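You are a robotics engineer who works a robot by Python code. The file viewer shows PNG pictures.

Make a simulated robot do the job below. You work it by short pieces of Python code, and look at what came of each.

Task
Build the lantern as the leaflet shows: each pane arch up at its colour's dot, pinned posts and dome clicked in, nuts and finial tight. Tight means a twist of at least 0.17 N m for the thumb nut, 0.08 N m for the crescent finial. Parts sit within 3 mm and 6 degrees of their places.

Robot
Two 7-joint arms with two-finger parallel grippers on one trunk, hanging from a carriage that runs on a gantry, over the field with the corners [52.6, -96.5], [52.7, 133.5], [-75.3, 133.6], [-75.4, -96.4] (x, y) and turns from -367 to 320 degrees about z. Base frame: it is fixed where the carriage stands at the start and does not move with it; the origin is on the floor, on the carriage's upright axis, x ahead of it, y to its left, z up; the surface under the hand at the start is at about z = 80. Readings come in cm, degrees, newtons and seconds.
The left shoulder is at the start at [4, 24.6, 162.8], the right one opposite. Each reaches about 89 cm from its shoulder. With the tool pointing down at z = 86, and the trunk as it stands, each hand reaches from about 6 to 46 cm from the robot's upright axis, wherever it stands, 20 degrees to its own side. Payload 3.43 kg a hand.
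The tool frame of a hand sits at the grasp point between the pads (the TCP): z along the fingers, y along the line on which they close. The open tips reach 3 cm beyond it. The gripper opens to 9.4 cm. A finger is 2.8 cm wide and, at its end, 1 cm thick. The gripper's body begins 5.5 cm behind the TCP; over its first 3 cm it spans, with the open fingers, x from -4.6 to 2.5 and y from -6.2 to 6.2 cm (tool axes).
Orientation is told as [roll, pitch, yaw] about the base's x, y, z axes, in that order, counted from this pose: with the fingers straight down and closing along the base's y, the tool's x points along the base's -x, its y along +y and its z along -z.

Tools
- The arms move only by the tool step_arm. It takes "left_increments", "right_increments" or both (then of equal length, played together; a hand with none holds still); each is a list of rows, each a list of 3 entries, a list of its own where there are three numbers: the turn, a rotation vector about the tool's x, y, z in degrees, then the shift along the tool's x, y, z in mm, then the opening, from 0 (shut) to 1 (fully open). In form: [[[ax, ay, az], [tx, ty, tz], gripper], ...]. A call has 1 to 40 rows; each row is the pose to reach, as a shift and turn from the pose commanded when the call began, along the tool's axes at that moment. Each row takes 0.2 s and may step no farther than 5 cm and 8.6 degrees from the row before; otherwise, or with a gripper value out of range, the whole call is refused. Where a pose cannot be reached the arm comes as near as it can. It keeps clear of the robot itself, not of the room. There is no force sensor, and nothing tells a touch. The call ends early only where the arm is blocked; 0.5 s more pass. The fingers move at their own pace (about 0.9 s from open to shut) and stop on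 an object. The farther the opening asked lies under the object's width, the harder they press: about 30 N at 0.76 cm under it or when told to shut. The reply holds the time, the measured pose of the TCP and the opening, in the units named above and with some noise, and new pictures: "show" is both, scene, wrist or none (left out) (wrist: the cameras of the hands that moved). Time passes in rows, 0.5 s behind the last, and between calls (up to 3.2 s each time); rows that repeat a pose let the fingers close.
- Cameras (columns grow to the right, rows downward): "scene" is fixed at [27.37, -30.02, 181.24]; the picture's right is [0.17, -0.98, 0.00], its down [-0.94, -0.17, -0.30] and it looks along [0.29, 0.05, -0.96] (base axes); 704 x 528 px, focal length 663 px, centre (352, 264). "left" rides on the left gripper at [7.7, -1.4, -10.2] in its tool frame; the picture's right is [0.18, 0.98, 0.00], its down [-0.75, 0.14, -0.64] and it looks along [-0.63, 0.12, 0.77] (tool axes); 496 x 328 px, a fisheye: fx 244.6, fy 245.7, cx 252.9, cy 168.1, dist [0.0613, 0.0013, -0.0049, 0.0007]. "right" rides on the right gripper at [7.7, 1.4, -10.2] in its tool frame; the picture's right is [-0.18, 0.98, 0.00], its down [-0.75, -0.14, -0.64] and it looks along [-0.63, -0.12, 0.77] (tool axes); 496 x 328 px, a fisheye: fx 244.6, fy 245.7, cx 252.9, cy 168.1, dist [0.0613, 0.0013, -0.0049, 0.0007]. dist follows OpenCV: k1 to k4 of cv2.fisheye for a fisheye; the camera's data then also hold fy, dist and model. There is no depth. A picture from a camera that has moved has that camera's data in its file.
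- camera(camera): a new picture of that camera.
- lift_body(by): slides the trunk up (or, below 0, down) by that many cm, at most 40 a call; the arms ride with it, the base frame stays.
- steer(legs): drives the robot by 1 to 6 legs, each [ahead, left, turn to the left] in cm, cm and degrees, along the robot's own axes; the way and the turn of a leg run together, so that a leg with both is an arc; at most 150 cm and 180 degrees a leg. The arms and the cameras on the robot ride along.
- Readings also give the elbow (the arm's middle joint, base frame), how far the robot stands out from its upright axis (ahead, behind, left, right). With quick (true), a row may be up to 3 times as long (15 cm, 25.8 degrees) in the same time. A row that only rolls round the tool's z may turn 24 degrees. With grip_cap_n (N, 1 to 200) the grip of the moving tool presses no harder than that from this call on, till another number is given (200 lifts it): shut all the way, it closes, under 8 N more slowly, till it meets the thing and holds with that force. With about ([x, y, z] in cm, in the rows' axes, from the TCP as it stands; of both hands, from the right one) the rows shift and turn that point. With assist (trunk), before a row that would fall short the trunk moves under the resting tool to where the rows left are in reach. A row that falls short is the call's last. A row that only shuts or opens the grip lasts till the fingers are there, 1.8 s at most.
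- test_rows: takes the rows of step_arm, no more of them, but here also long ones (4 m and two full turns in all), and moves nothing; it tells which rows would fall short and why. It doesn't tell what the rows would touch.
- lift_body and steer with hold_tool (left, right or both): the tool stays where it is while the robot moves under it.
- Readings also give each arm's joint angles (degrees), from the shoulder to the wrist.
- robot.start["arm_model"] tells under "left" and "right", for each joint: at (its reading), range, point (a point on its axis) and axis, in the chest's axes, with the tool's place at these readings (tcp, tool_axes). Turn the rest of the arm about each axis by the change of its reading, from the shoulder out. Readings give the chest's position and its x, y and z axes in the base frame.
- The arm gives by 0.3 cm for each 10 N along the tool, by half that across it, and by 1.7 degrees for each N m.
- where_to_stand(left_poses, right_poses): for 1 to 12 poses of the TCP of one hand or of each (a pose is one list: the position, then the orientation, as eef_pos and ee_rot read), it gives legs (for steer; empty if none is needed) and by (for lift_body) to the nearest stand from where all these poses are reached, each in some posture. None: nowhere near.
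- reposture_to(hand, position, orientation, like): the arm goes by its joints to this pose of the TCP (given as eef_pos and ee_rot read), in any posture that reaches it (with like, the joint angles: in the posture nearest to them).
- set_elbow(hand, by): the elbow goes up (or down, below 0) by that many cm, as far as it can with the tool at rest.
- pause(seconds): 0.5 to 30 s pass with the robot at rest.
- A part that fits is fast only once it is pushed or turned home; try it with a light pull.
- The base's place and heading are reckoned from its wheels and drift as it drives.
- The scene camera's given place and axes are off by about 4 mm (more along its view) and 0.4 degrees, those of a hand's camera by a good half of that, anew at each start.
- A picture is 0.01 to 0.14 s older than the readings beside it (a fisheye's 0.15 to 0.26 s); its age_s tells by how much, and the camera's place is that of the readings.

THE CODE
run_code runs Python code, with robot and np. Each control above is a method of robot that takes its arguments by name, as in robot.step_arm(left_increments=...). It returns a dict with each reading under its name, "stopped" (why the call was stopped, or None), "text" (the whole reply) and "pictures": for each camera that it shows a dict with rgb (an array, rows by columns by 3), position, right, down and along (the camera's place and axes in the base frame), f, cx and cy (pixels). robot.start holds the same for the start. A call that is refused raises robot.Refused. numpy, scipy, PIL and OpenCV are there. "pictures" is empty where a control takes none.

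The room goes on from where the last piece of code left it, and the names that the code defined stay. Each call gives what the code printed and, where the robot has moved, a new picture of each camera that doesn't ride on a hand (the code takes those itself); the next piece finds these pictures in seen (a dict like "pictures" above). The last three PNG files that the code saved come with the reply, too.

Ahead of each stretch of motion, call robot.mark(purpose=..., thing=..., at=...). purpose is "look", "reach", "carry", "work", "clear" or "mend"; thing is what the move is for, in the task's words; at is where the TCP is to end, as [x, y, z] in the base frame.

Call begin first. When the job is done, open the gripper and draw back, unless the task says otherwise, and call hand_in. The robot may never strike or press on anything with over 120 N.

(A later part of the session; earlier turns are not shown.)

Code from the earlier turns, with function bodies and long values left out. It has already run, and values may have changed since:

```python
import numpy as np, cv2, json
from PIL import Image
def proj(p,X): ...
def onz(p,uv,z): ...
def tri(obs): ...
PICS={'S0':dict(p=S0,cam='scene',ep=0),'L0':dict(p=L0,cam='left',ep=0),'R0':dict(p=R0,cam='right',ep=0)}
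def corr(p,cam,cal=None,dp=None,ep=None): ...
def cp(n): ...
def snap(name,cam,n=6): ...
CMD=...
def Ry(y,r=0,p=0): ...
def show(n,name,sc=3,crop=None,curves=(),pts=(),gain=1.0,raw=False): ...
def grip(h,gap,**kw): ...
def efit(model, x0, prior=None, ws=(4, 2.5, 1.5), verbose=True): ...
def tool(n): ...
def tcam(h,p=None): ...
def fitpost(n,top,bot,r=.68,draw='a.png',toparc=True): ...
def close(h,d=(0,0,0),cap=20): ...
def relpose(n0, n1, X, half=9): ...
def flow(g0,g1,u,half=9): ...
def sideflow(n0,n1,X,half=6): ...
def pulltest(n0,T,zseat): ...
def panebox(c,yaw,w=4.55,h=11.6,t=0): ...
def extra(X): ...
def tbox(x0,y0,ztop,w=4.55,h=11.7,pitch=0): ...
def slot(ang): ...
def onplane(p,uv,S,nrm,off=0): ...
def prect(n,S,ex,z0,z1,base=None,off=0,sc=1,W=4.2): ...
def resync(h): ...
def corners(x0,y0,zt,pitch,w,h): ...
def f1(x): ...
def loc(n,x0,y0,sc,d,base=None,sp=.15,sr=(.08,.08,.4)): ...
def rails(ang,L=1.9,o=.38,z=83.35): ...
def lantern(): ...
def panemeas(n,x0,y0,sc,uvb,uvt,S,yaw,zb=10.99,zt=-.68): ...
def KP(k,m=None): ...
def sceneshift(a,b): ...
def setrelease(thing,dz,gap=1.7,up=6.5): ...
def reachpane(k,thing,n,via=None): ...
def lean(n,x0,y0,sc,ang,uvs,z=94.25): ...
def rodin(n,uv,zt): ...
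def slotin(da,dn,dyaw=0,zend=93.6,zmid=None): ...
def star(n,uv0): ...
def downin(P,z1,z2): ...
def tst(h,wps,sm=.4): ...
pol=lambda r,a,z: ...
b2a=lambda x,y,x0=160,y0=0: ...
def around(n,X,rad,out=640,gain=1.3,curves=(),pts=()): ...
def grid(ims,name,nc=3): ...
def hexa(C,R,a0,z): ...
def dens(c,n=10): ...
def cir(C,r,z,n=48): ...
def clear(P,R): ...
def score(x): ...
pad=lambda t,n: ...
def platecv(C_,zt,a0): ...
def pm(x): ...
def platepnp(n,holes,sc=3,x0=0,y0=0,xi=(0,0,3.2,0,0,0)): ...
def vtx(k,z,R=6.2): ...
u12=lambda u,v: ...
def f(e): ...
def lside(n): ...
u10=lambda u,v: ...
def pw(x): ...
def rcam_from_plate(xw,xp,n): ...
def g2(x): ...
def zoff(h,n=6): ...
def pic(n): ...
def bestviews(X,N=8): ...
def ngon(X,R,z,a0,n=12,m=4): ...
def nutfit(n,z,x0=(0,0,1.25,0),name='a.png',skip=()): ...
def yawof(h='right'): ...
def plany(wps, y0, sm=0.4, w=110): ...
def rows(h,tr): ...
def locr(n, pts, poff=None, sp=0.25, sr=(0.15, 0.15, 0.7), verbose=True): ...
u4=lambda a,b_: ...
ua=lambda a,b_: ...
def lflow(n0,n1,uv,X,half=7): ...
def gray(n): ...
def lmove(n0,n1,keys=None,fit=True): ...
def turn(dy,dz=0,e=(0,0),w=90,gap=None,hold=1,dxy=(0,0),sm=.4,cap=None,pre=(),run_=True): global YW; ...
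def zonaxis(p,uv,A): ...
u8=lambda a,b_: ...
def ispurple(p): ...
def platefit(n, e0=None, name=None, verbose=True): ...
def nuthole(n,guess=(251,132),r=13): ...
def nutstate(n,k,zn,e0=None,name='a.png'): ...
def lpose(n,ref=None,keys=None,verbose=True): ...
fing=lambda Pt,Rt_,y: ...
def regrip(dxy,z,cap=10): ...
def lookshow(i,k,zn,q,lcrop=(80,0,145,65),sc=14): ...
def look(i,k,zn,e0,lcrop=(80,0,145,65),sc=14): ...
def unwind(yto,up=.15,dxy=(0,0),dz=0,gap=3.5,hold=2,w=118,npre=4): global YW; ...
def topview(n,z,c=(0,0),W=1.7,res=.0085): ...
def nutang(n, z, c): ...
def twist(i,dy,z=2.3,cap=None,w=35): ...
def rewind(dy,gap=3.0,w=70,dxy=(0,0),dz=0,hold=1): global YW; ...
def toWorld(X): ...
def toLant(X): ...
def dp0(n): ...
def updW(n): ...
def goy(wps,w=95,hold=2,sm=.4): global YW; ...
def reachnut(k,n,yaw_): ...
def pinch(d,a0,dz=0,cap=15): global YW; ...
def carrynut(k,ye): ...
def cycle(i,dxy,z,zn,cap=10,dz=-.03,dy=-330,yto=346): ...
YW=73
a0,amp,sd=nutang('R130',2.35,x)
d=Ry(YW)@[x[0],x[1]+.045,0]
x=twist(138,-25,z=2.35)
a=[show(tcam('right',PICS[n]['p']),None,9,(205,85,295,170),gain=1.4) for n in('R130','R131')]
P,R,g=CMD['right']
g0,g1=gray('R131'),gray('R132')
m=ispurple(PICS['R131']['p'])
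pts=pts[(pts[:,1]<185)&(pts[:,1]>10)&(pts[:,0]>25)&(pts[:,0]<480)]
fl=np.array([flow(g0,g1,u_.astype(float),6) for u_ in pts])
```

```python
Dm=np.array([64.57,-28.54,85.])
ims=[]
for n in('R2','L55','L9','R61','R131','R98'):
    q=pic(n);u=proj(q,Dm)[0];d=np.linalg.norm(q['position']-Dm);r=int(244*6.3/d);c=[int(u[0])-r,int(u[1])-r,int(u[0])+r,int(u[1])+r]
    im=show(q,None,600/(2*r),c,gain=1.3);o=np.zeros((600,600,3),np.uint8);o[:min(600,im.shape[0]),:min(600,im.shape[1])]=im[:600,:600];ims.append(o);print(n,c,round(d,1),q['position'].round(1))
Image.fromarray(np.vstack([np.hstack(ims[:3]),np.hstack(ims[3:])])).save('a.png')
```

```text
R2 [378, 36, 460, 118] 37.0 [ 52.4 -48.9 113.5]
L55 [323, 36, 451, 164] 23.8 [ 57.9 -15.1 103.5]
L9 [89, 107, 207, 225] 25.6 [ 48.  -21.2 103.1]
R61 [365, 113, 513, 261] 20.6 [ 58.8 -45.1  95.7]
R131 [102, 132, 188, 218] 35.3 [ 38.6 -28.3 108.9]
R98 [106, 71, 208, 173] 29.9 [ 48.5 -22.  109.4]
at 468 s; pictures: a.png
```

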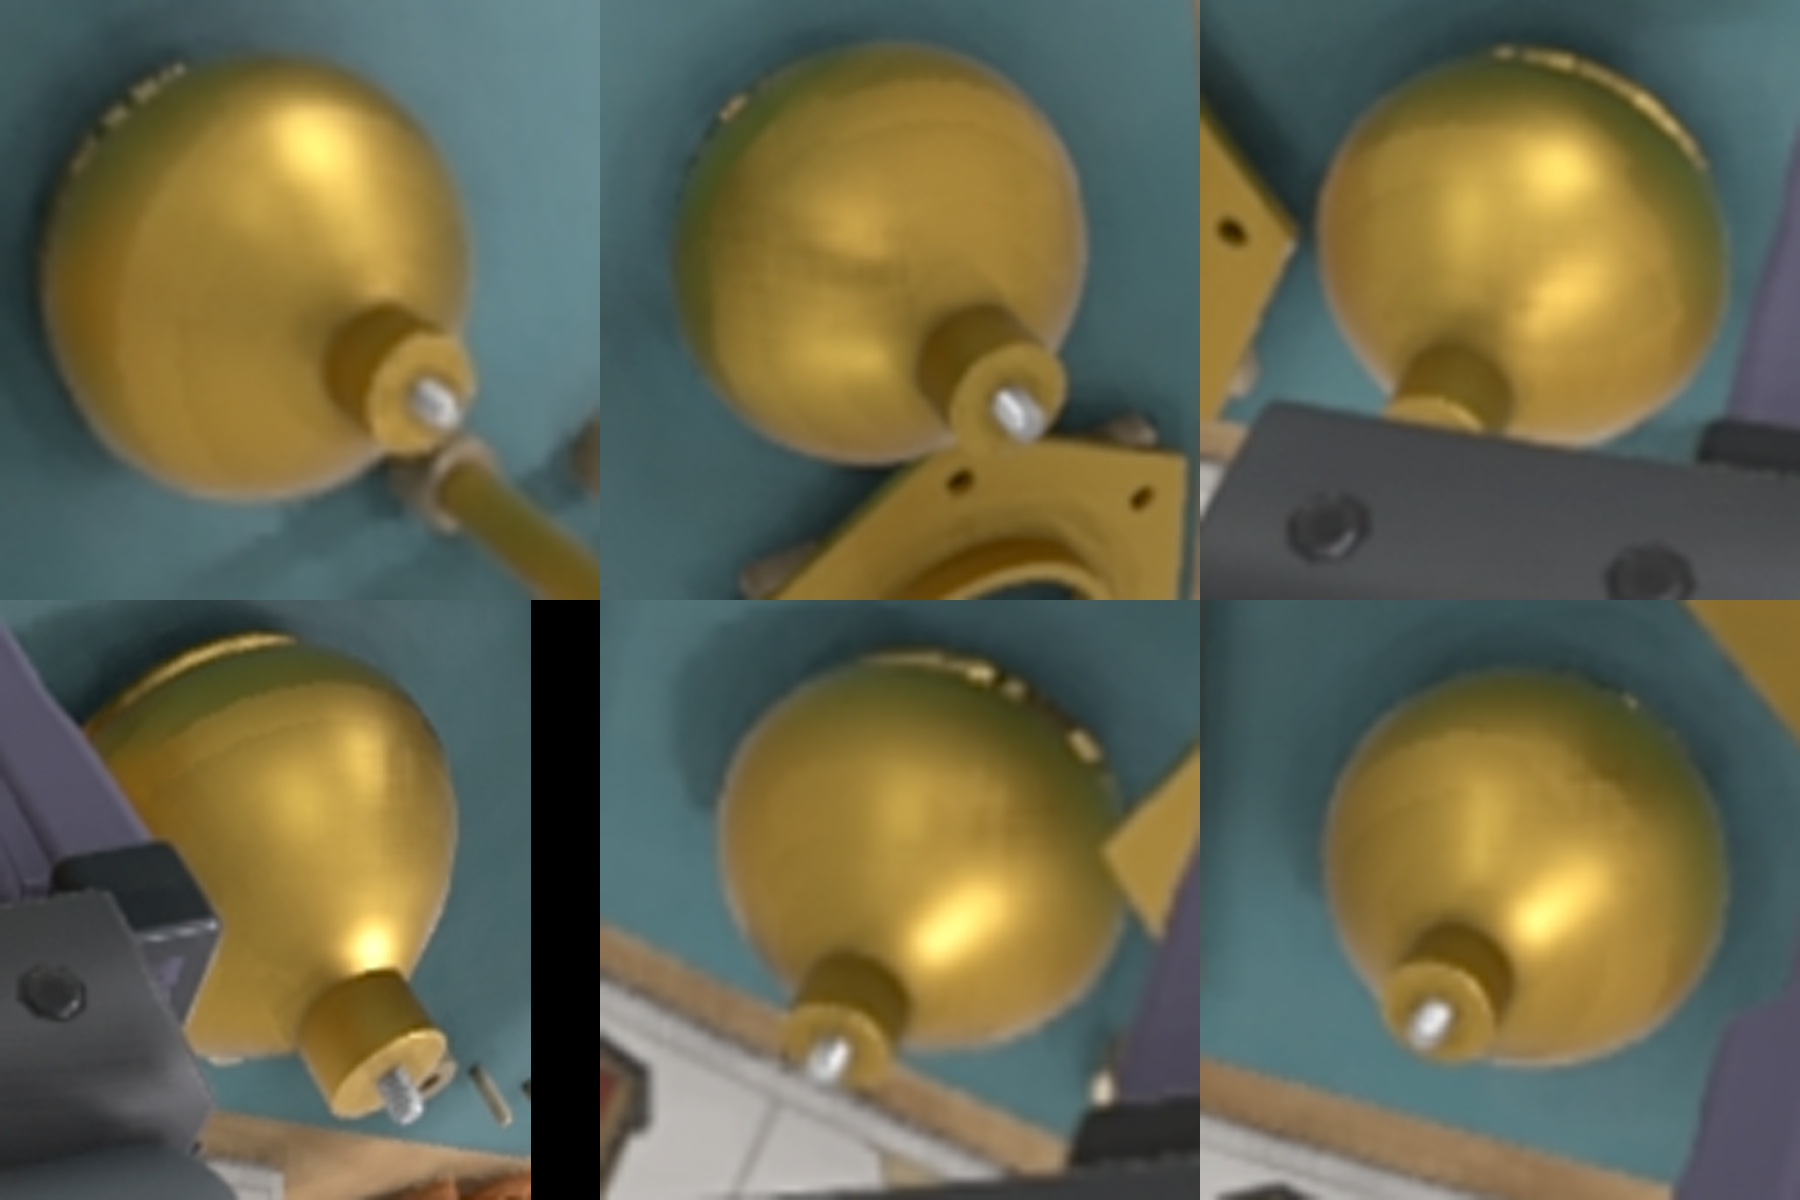

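```python
crs={'R2':[378,36,460,118],'L55':[323,36,451,164],'R61':[365,113,513,261],'R131':[102,132,188,218],'R98':[106,71,208,173]}
def U_(n,x,y,ox=0,oy=0):
    c=crs[n];s=600/(c[2]-c[0]);return np.array([(x-ox+.5)/s-.5+c[0],(y-oy+.5)/s-.5+c[1]])
def wp(n): return corr(PICS[n]['p'],PICS[n]['cam']) if n in('R131','R98') else pic(n)
top=[('R2',421,392,0,0),('L55',1007,398,600,0),('R61',388,1072,0,600),('R131',838,1048,600,600),('R98',1440,1010,1200,600)]
print(tri([(wp(n),U_(n,x,y,ox,oy)) for n,x,y,ox,oy in top]))
tip=[('R2',443,412,0,0),('L55',1023,422,600,0),('R61',408,1112,0,600),('R131',824,1070,600,600),('R98',1425,1030,1200,600)]
print(tri([(wp(n),U_(n,x,y,ox,oy)) for n,x,y,ox,oy in tip]))
out=[]
for n in PICS:
    if PICS[n]['cam']=='scene' or not n[1:].isdigit(): continue
    q=pic(n);v=np.array([64.57,-28.54,82])-q['position']
    if v@q['along']<1: continue
    uv=proj(q,np.array([64.57,-28.54,82]))[0]
    if 20<uv[0]<476 and 15<uv[1]<310: out.append((round(np.degrees(np.arcsin(-v[2]/np.linalg.norm(v)))),n,round(np.linalg.norm(v)),uv.round().tolist()))
print(sorted(out)[:30])
show(corr(PICS['L121']['p'],'left'),'a.png',3)
```

```text
(array([ 64.77 , -28.562,  88.656]), [[-1.0, 0.9], [-0.1, 0.9], [2.0, -0.7], [0.4, -0.8], [0.6, 1.2]])
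(array([ 64.757, -28.601,  89.356]), [[-1.0, 0.5], [0.6, 1.2], [1.9, -2.3], [0.3, -0.1], [0.6, 1.3]])
[(24, 'L57', 50, [317.0, 276.0]), (24, 'L58', 50, [317.0, 276.0]), (25, 'L43', 48, [281.0, 274.0]), (26, 'L65', 47, [241.0, 271.0]), (27, 'L29', 45, [332.0, 257.0]), (27, 'L30', 45, [333.0, 257.0]), (27, 'L34', 41, [343.0, 301.0]), (27, 'L36', 44, [333.0, 257.0]), (28, 'R66', 28, [116.0, 237.0]), (29, 'L40', 42, [293.0, 255.0]), (30, 'L108', 41, [239.0, 156.0]), (30, 'L110', 41, [239.0, 156.0]), (30, 'L111', 41, [239.0, 156.0]), (30, 'L112', 41, [239.0, 156.0]), (30, 'L113', 41, [239.0, 156.0]), (30, 'L114', 41, [239.0, 156.0]), (30, 'L117', 41, [240.0, 157.0]), (30, 'L120', 41, [239.0, 157.0]), (30, 'L121', 41, [239.0, 157.0]), (30, 'L122', 41, [239.0, 157.0]), (30, 'L123', 41, [240.0, 157.0]), (30, 'L126', 41, [239.0, 156.0]), (30, 'L128', 41, [239.0, 156.0]), (30, 'L129', 41, [239.0, 157.0]), (30, 'L130', 41, [239.0, 157.0]), (30, 'L132', 41, [240.0, 157.0]), (30, 'L134', 41, [240.0, 156.0]), (30, 'L135', 41, [240.0, 156.0]), (30, 'L136', 41, [240.0, 156.0]), (30, 'L138', 41, [240.0, 156.0])]
a.png crop [0, 0] scale 3
at 468 s; pictures: a.png
```

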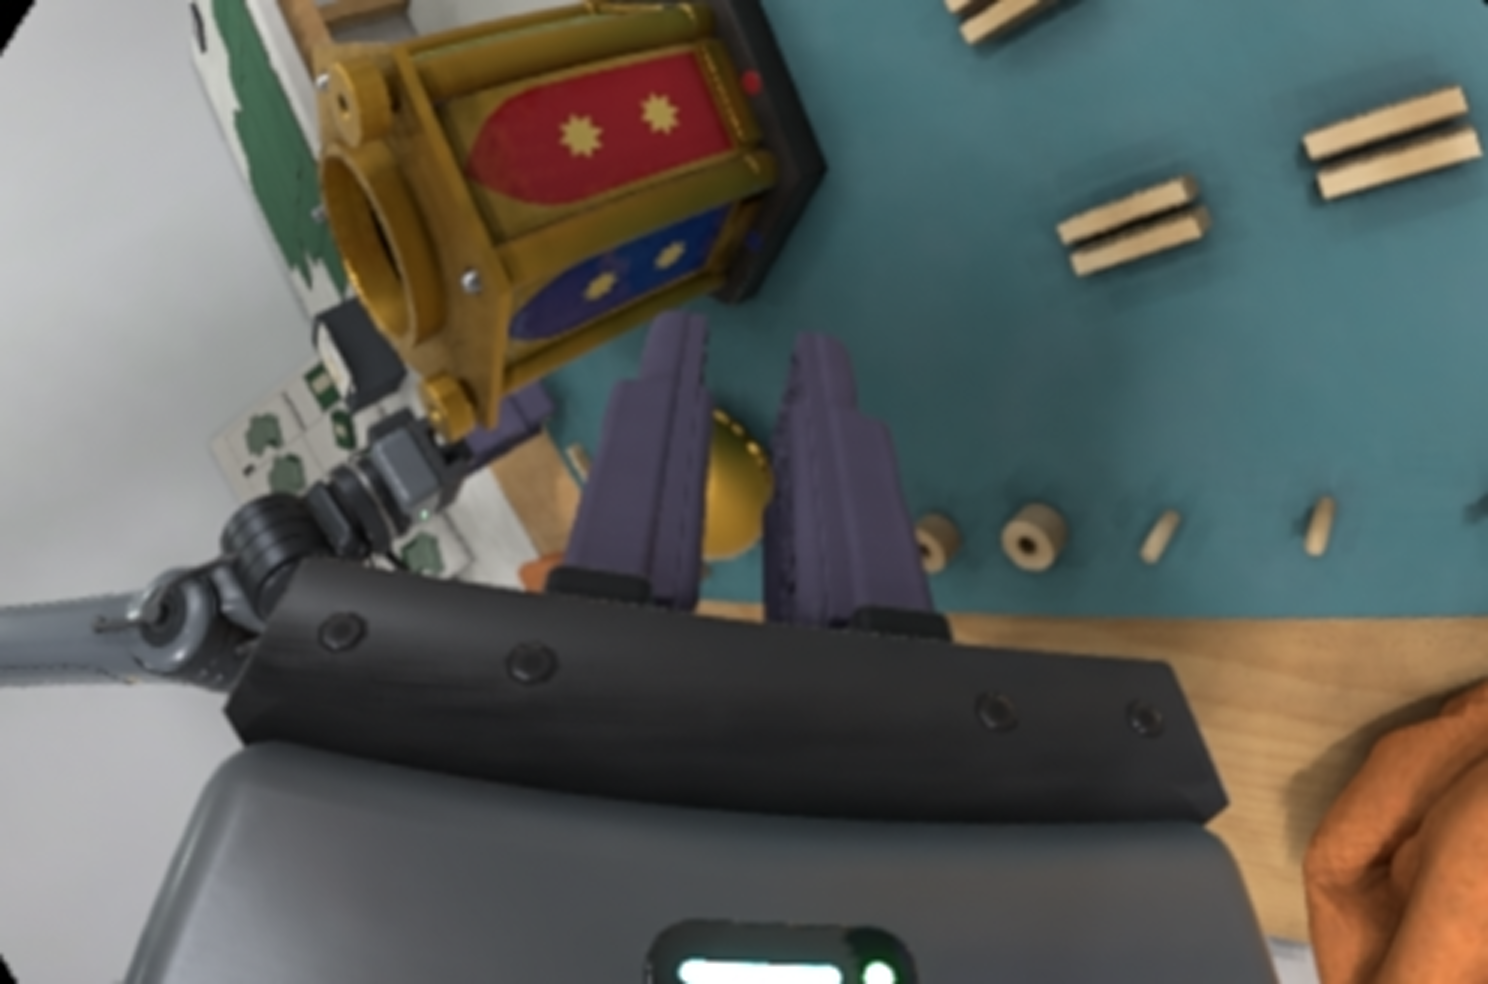

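```python
Lf=np.array([75.,-22.,80.5])
for X in (onz(cp('S82'),np.array([312.,120]),80.3),onz(cp('S82'),np.array([370.,135]),80.3)):
    print(X,bestviews(X,5))
X9=onz(cp('S82'),np.array([318.,116]),80.3);X10=onz(cp('S82'),np.array([374.,128]),80.3)
a=[around(pic(n),X9,5.5,600) for d,n,el,uv in bestviews(X9,3)];b=[around(pic(n),X10,5.5,600) for d,n,el,uv in bestviews(X10,3)]
Image.fromarray(np.vstack([np.hstack(a),np.hstack(b)])).save('a.png')
Fi=np.array([42.2,-38.9,83.3]);print(bestviews(Fi,12))
vs=['L12','R6','L59','R5','R75','R116','R125','R106']
ims=[around(corr(PICS[n]['p'],'right') if n in('R116','R125','R106','R75') else pic(n),Fi,4,480) for n in vs]
Image.fromarray(np.vstack([np.hstack(ims[:4]),np.hstack(ims[4:])])).save('b.png')
```

```text
[ 81.638 -14.137  80.3  ] [(np.float64(28.8), 'L16', 47, [202.0, 173.0]), (np.float64(28.8), 'L4', 44, [153.0, 175.0]), (np.float64(28.9), 'L21', 47, [249.0, 178.0]), (np.float64(29.8), 'L24', 45, [291.0, 184.0]), (np.float64(30.9), 'L10', 41, [108.0, 166.0])]
[ 80.598 -24.314  80.3  ] [(np.float64(28.0), 'L24', 50, [207.0, 165.0]), (np.float64(28.8), 'L21', 48, [163.0, 159.0]), (np.float64(30.6), 'L16', 44, [119.0, 155.0]), (np.float64(32.4), 'L4', 38, [73.0, 156.0]), (np.float64(35.9), 'L10', 34, [38.0, 149.0])]
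 crop [192, 134] sc 6
 crop [147, 130] sc 6
 crop [98, 131] sc 6
 crop [153, 125] sc 6
 crop [112, 120] sc 6
 crop [72, 118] sc 7
[(np.float64(14.4), 'R66', 55, [351.0, 115.0]), (np.float64(24.4), 'L12', 54, [82.0, 32.0]), (np.float64(28.2), 'R6', 37, [28.0, 108.0]), (np.float64(29.3), 'R118', 62, [101.0, 34.0]), (np.float64(29.5), 'L59', 49, [362.0, 141.0]), (np.float64(29.6), 'L22', 46, [45.0, 53.0]), (np.float64(33.0), 'L66', 42, [172.0, 188.0]), (np.float64(33.2), 'R125', 52, [359.0, 128.0]), (np.float64(33.3), 'R5', 48, [72.0, 78.0]), (np.float64(33.5), 'R116', 54, [135.0, 107.0]), (np.float64(34.1), 'L62', 52, [357.0, 123.0]), (np.float64(35.2), 'R106', 48, [446.0, 67.0])]
 crop [39, 0] sc 6
 crop [0, 71] sc 7
 crop [326, 106] sc 7
 crop [41, 46] sc 8
 crop [14, 8] sc 9
 crop [108, 79] sc 8
 crop [330, 91] sc 8
 crop [411, 33] sc 8
at 468 s; pictures: a.png, b.png
```

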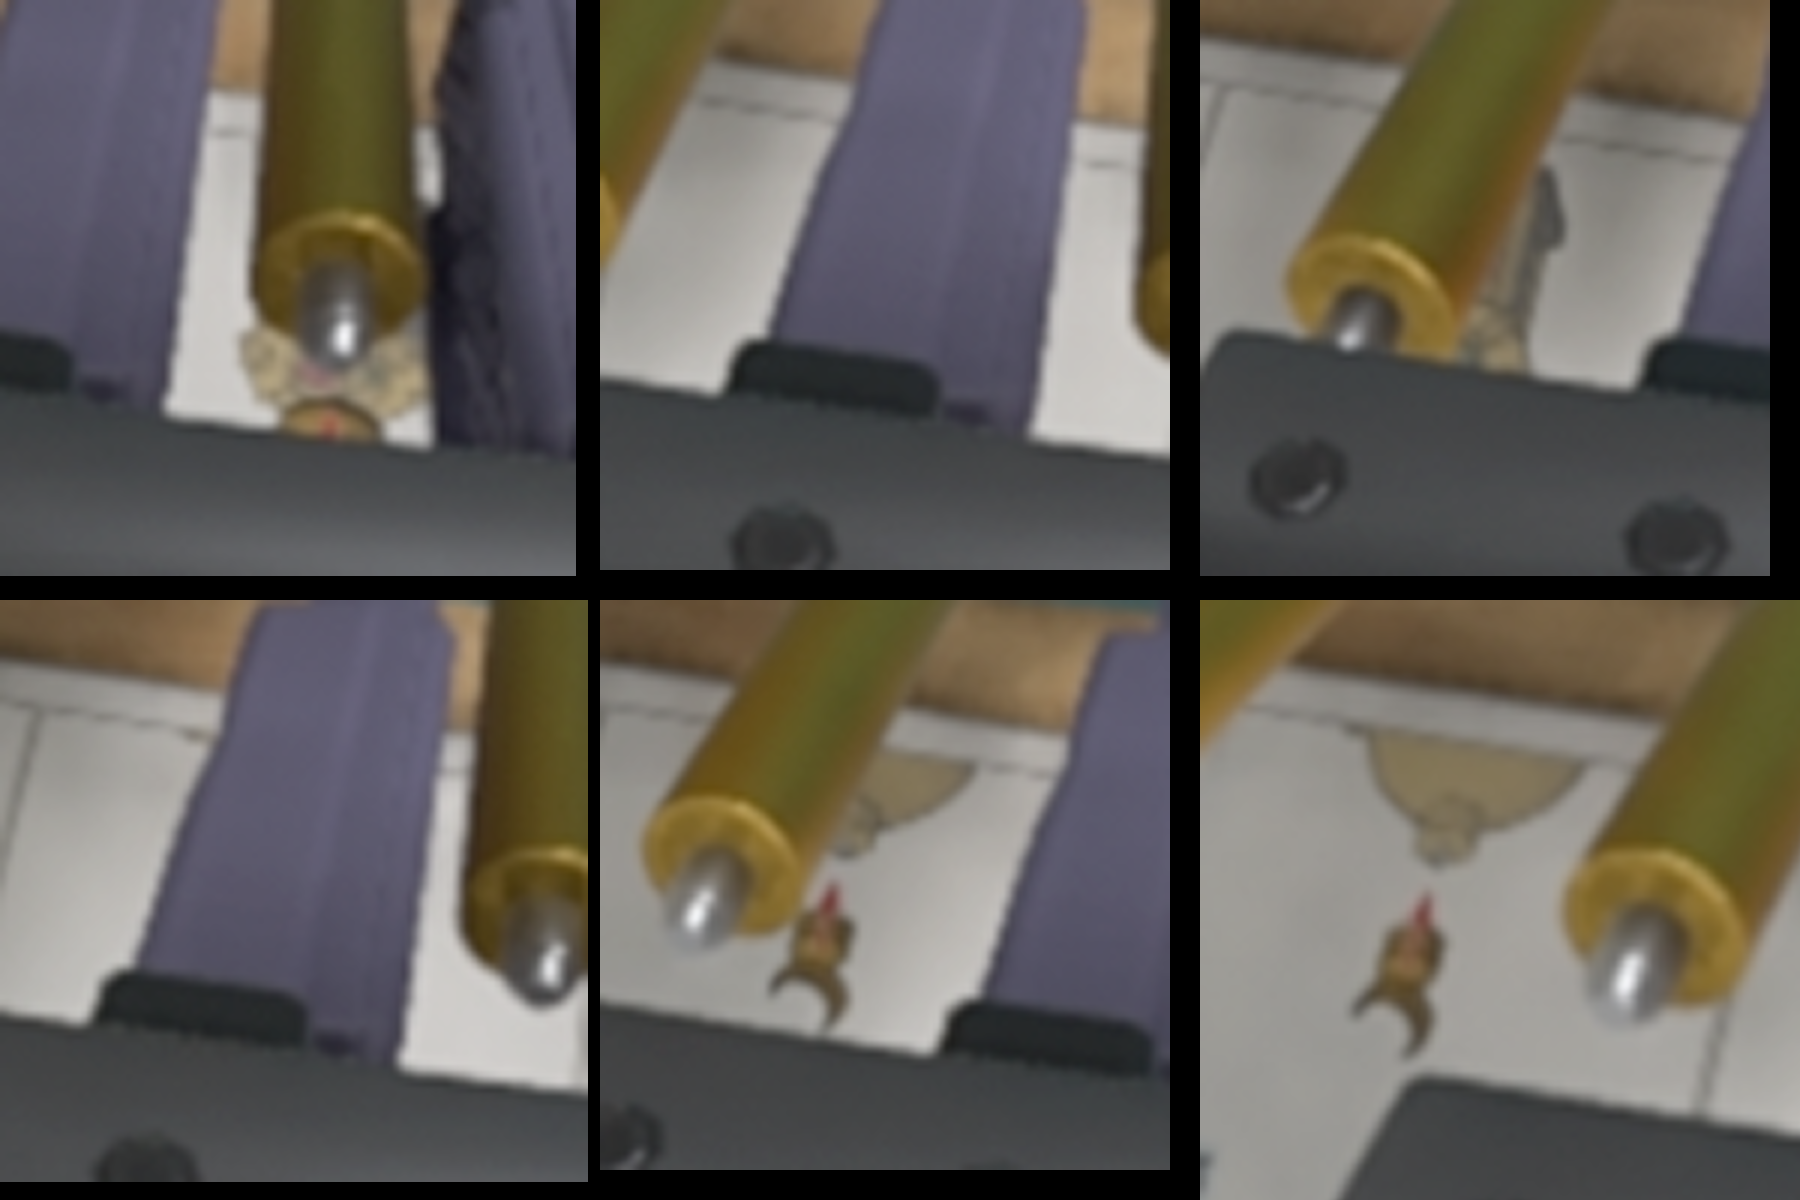

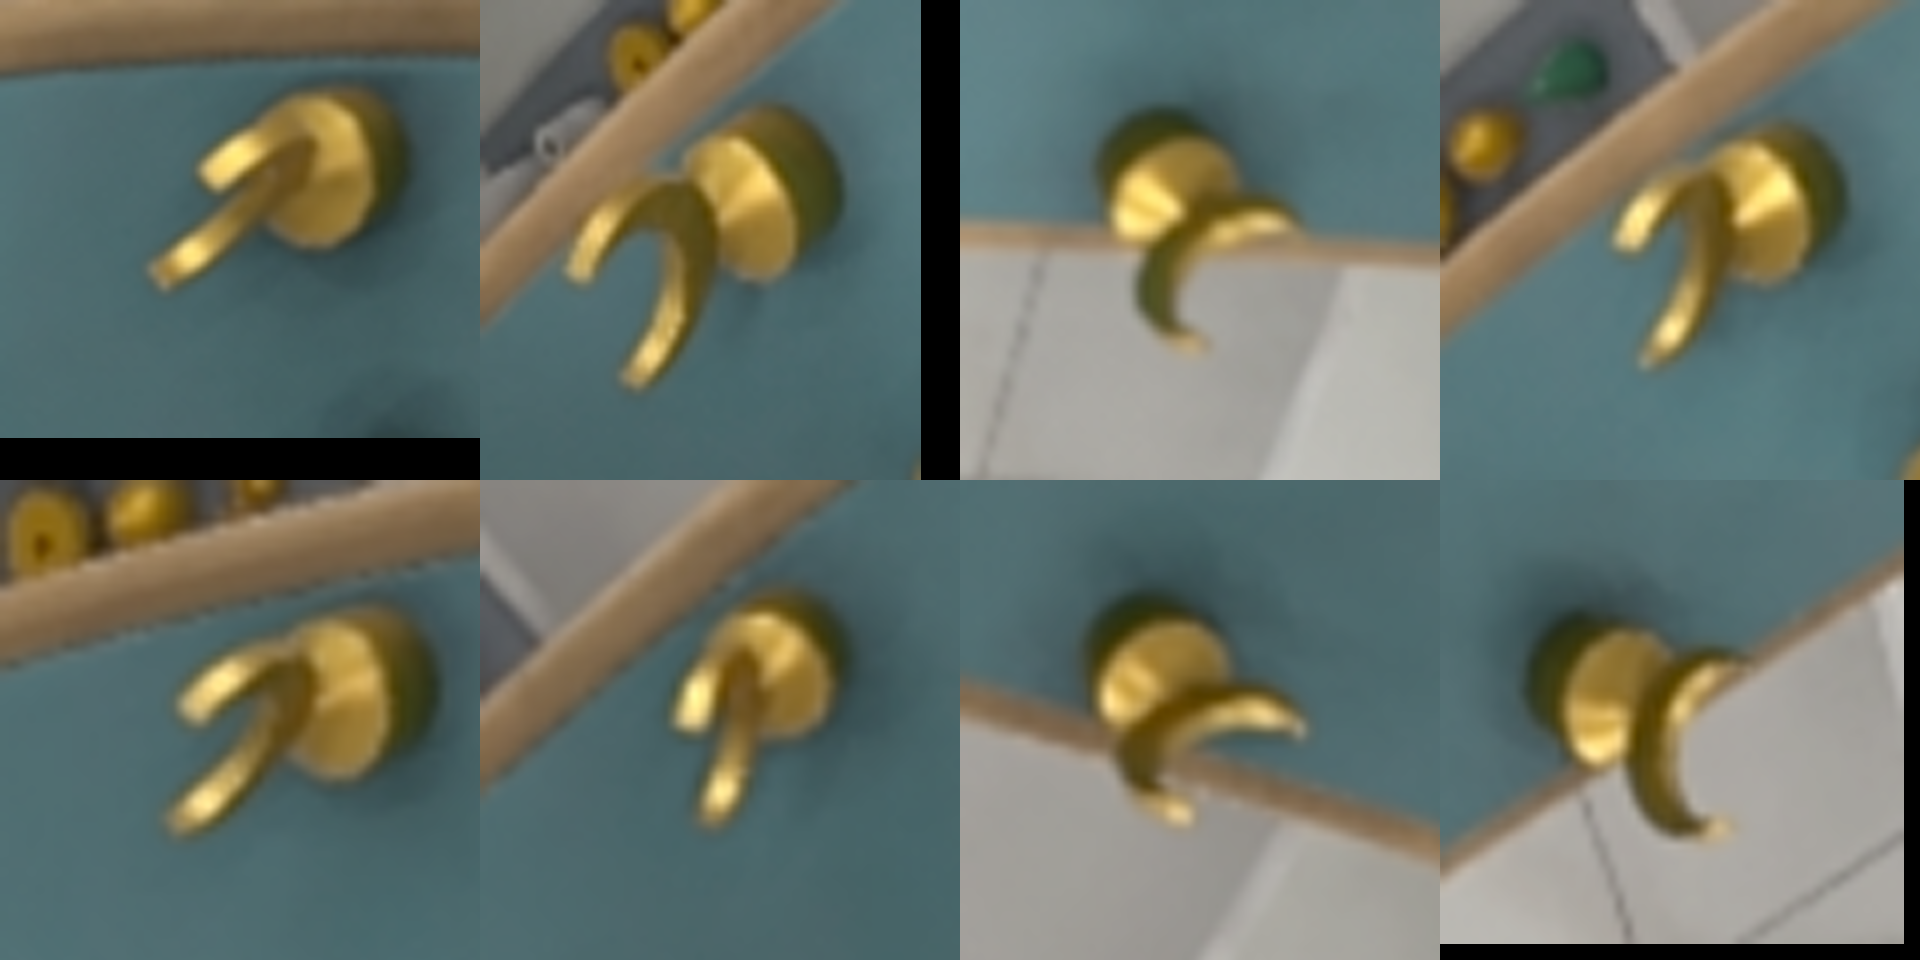

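```python
Dc=np.array([64.72,-28.56,0])
def domec(c,dz=0):
    return [cir(c,1.1,88.65+dz),(cir(c,1.1,87.25+dz),0),(cir(c,4.2,83.6+dz),1),(cir(c,3.8,81.8+dz),3),(cir(c,3.25,80.75+dz),2)]
ims=[]
for n in('R2','L55','L9','R61','R131','R66'):
    q=wp(n);ims.append(around(q,np.array([64.7,-28.55,84.5]),6.2,640,1.5,domec(Dc)))
Image.fromarray(np.vstack([np.hstack(ims[:3]),np.hstack(ims[3:])])).save('a.png')
ims=[]
for n in('L57','L43','L29','L65','L40','L121'):
    q=pic(n);ims.append(around(q,np.array([64.7,-28.55,84.5]),6.2,640,1.5))
Image.fromarray(np.vstack([np.hstack(ims[:3]),np.hstack(ims[3:])])).save('b.png')
```

```text
crop [374, 34] sc 8
 crop [321, 31] sc 5
 crop [88, 102] sc 5
 crop [358, 107] sc 4
 crop [101, 128] sc 7
 crop [48, 198] sc 5
 crop [287, 255] sc 10
 crop [248, 252] sc 9
 crop [298, 233] sc 9
 crop [206, 248] sc 9
 crop [255, 229] sc 8
 crop [189, 125] sc 8
at 468 s; pictures: a.png, b.png
```

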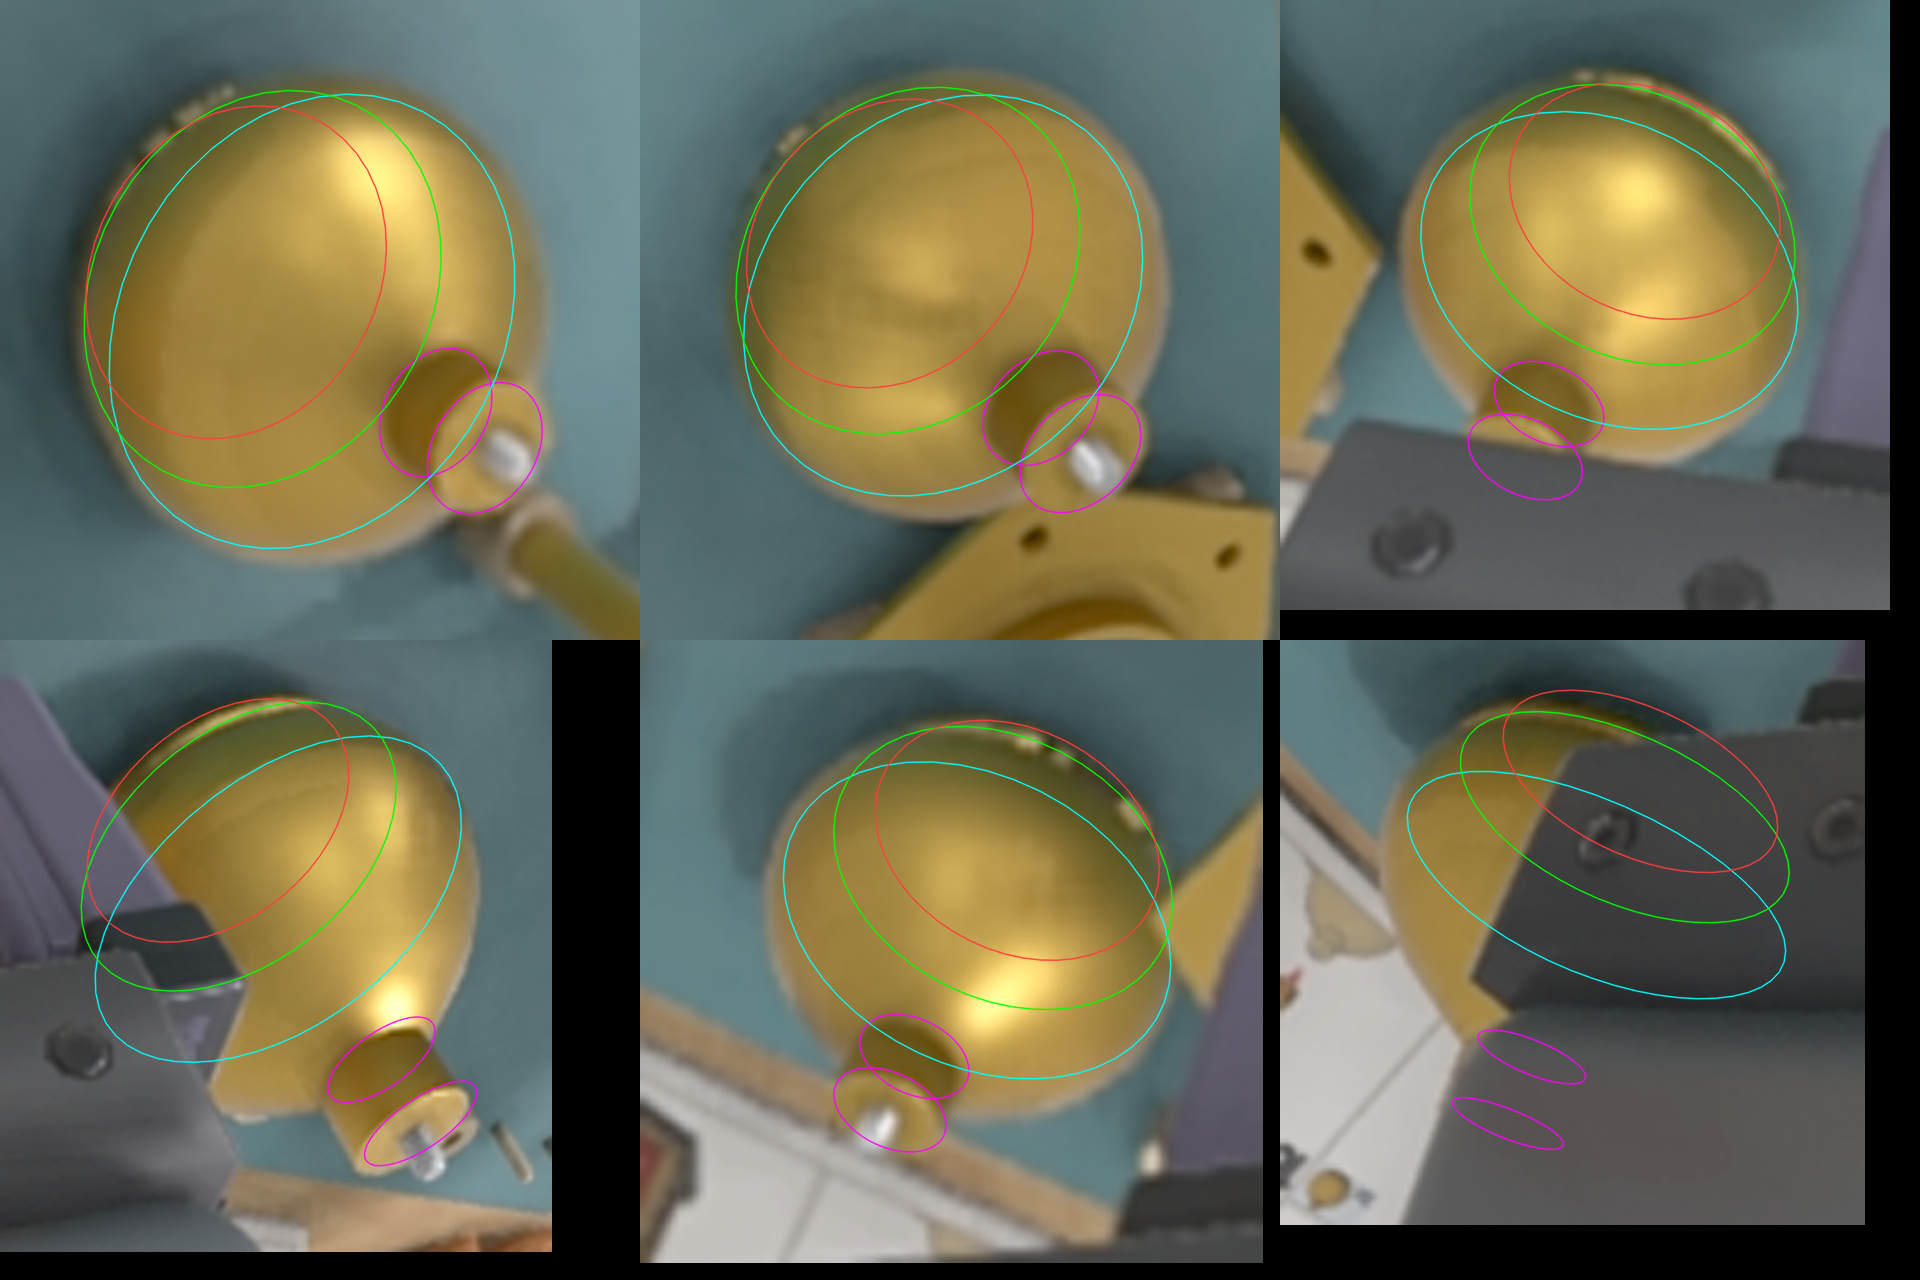

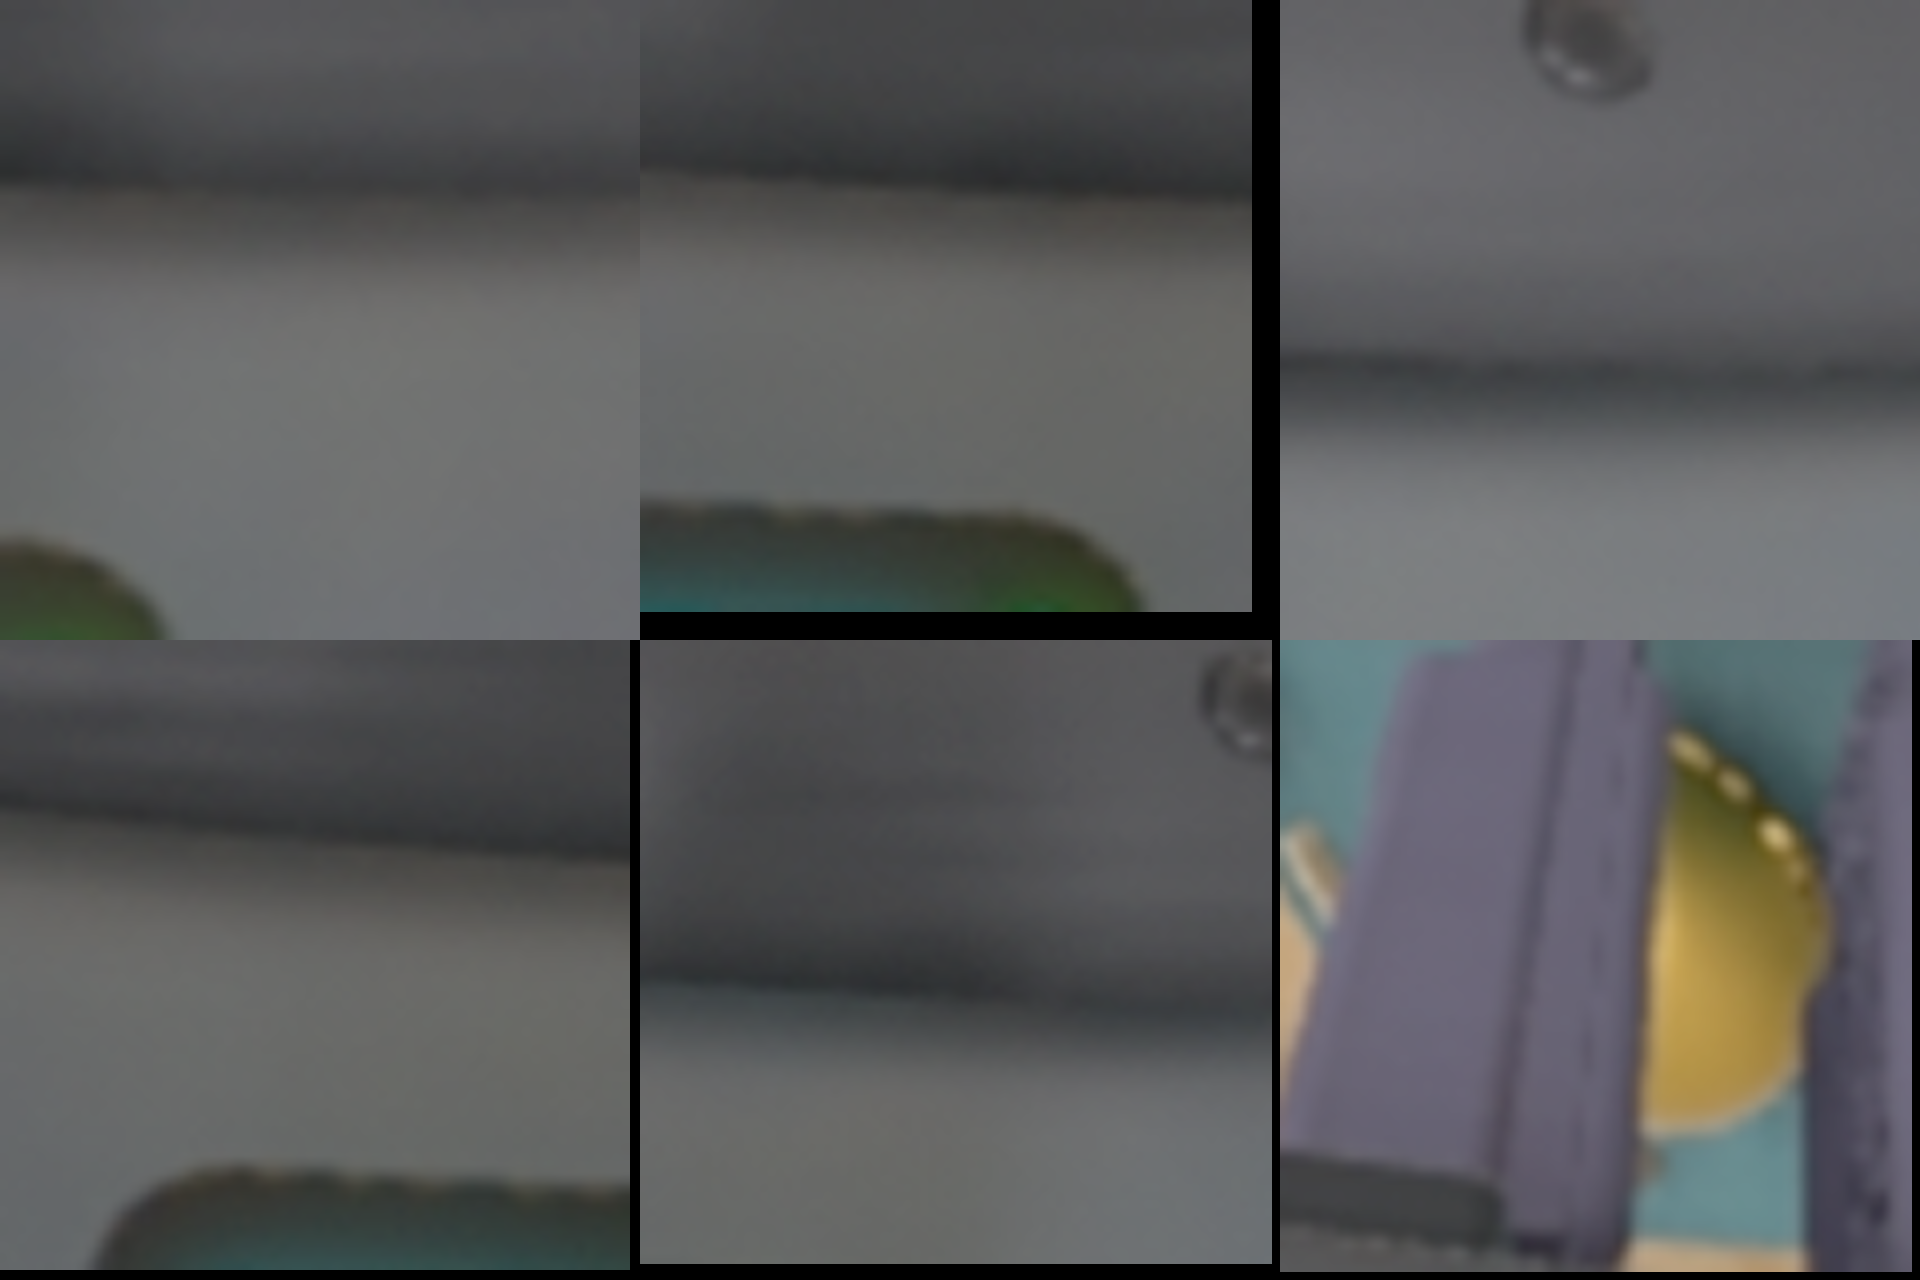

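```python
P,R,g=CMD['right'];G=np.array([64.78-.2,-28.53,90.85])
robot.mark(purpose='reach',thing='dome',at=G.tolist())
goy([((P[0],P[1],100.8),YW+1,None,7),((P[0]+3,P[1]-1,102.),YW+22,3.4,13),((59,-27.5,101.5),125,4.6,16),((G[0]-.4,G[1],97),155,None,14),((G[0],G[1],93),162,None,10),(G,None,None,5)],w=80)
snap('R133','right',12);snap('S83','scene',8);snap('L139','left',12)
q=corr(PICS['R133']['p'],'right')
Dc=np.array([64.78,-28.53,0])
def domec(c,dz=0):
    return [cir(c,1.12,88.7+dz),(cir(c,1.12,87.3+dz),0),(cir(c,4.5,83.6+dz),1),(cir(c,.25,89.4+dz),2)]
show(q,'a.png',7,(150,10,350,190),domec(Dc),gain=1.3);print(tool('R133')[0])
```

```text
rows 17 t 471.4 stopped None
right cmd [ 64.58 -28.53  90.85] [  0.   0. 162.] | meas-cmd [ 0.21 -0.07 -0.11] [-0.19   0.062 -0.1  ] gap 4.62 q [63.9, 8.2, -122.5, 61.5, -46.9, -7.3, -13.7] chestz 153.46
a.png crop [150, 10] scale 7
[ 64.781 -28.569  90.714]
at 471 s; pictures: scene, a.png
```

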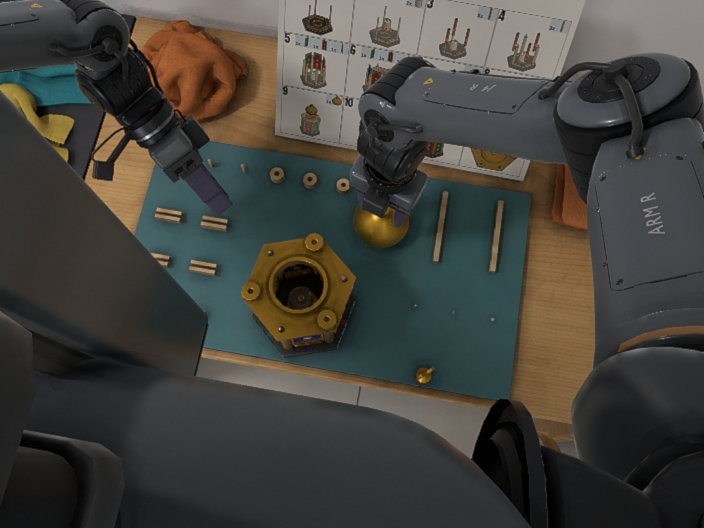

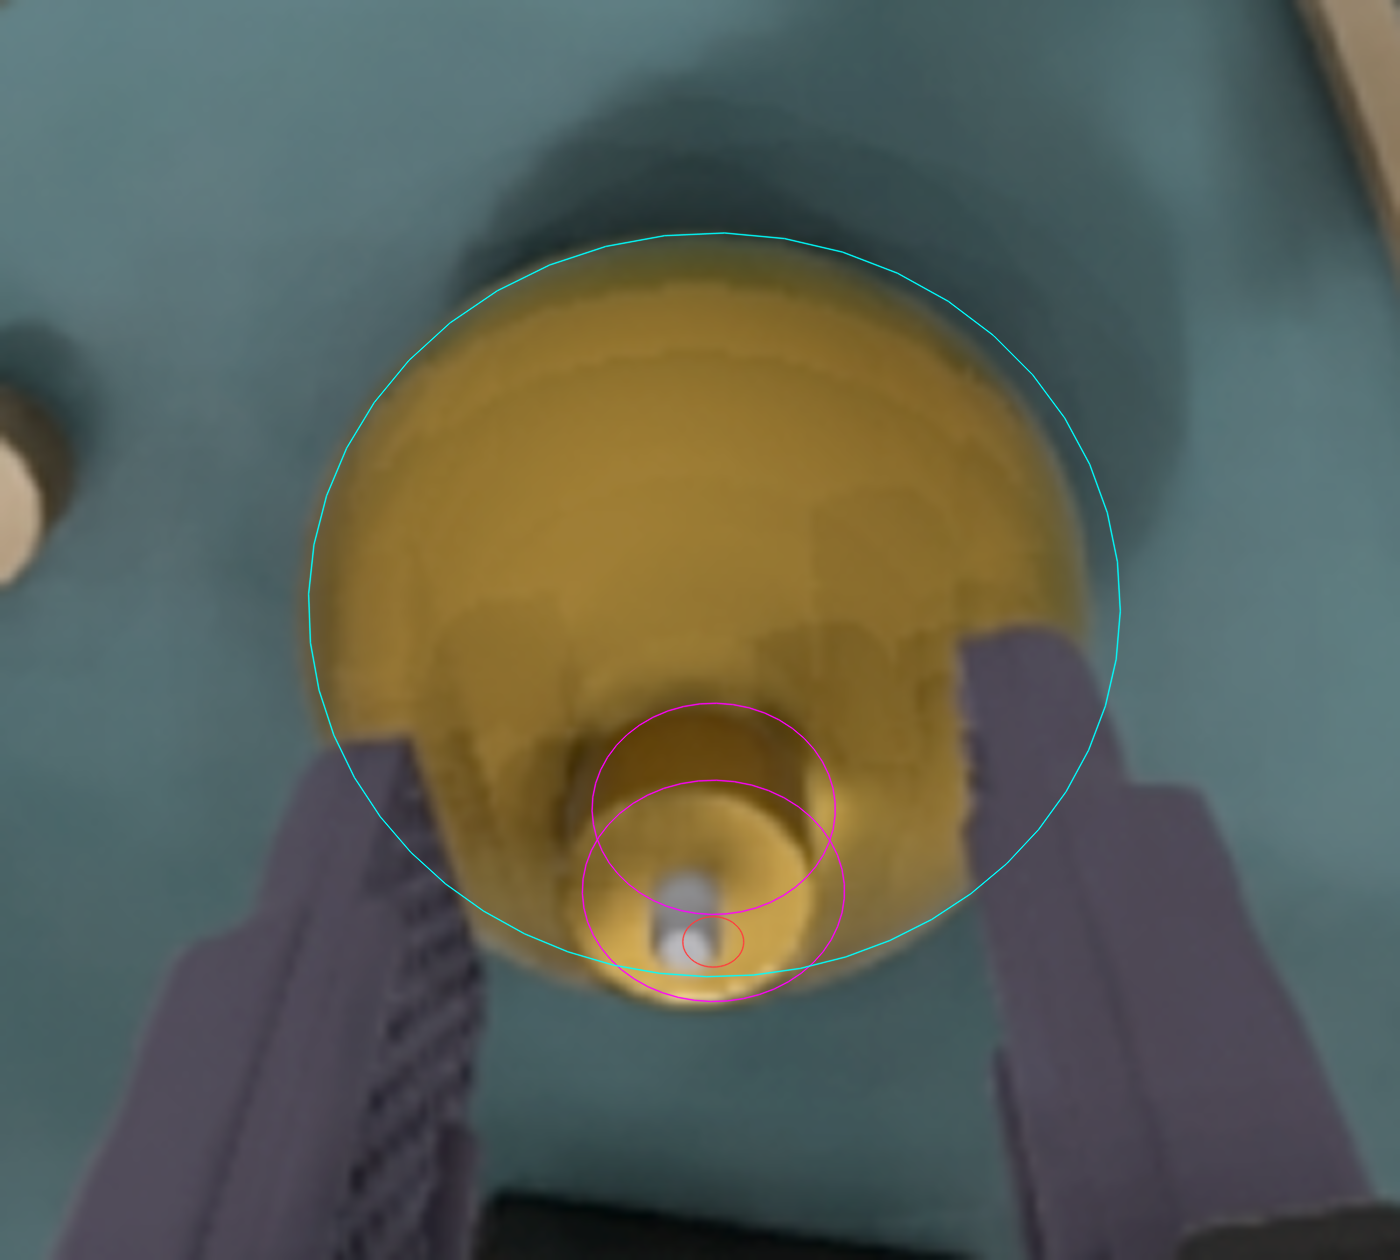

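```python
def neckfit(n,z,x0=(-.05,-.25,1.1),name='a.png',arcs=((-60,70),(130,250))):
    p=tcam('right',PICS[n]['p'])
    def mod(x): return [(p,np.c_[x[0]+x[2]*np.cos(t),x[1]+x[2]*np.sin(t),z+0*t]) for a,b in arcs for t in[np.radians(np.linspace(a,b,30))]]
    x=efit(mod,x0,prior=np.array([1,1,1]),ws=(3,2,1.2));
    if name: show(p,name,10,(190,85,310,175),[cir(x,x[2],z),(cir(x,x[2],z+1.4),1),(cir(x,.25,z-.72),2)],gain=1.3)
    return x
x=neckfit('R133',2.0,arcs=((-90,90),(90,270)))
Pt,Rt_=tool('R133');print(Pt+Rt_@[x[0],x[1],2.0])
```

```text
fit [-0.005 -0.269  1.071] n 61 med px 0.26
a.png crop [190, 85] scale 10
[ 64.855 -28.316  88.713]
at 471 s; pictures: a.png
```

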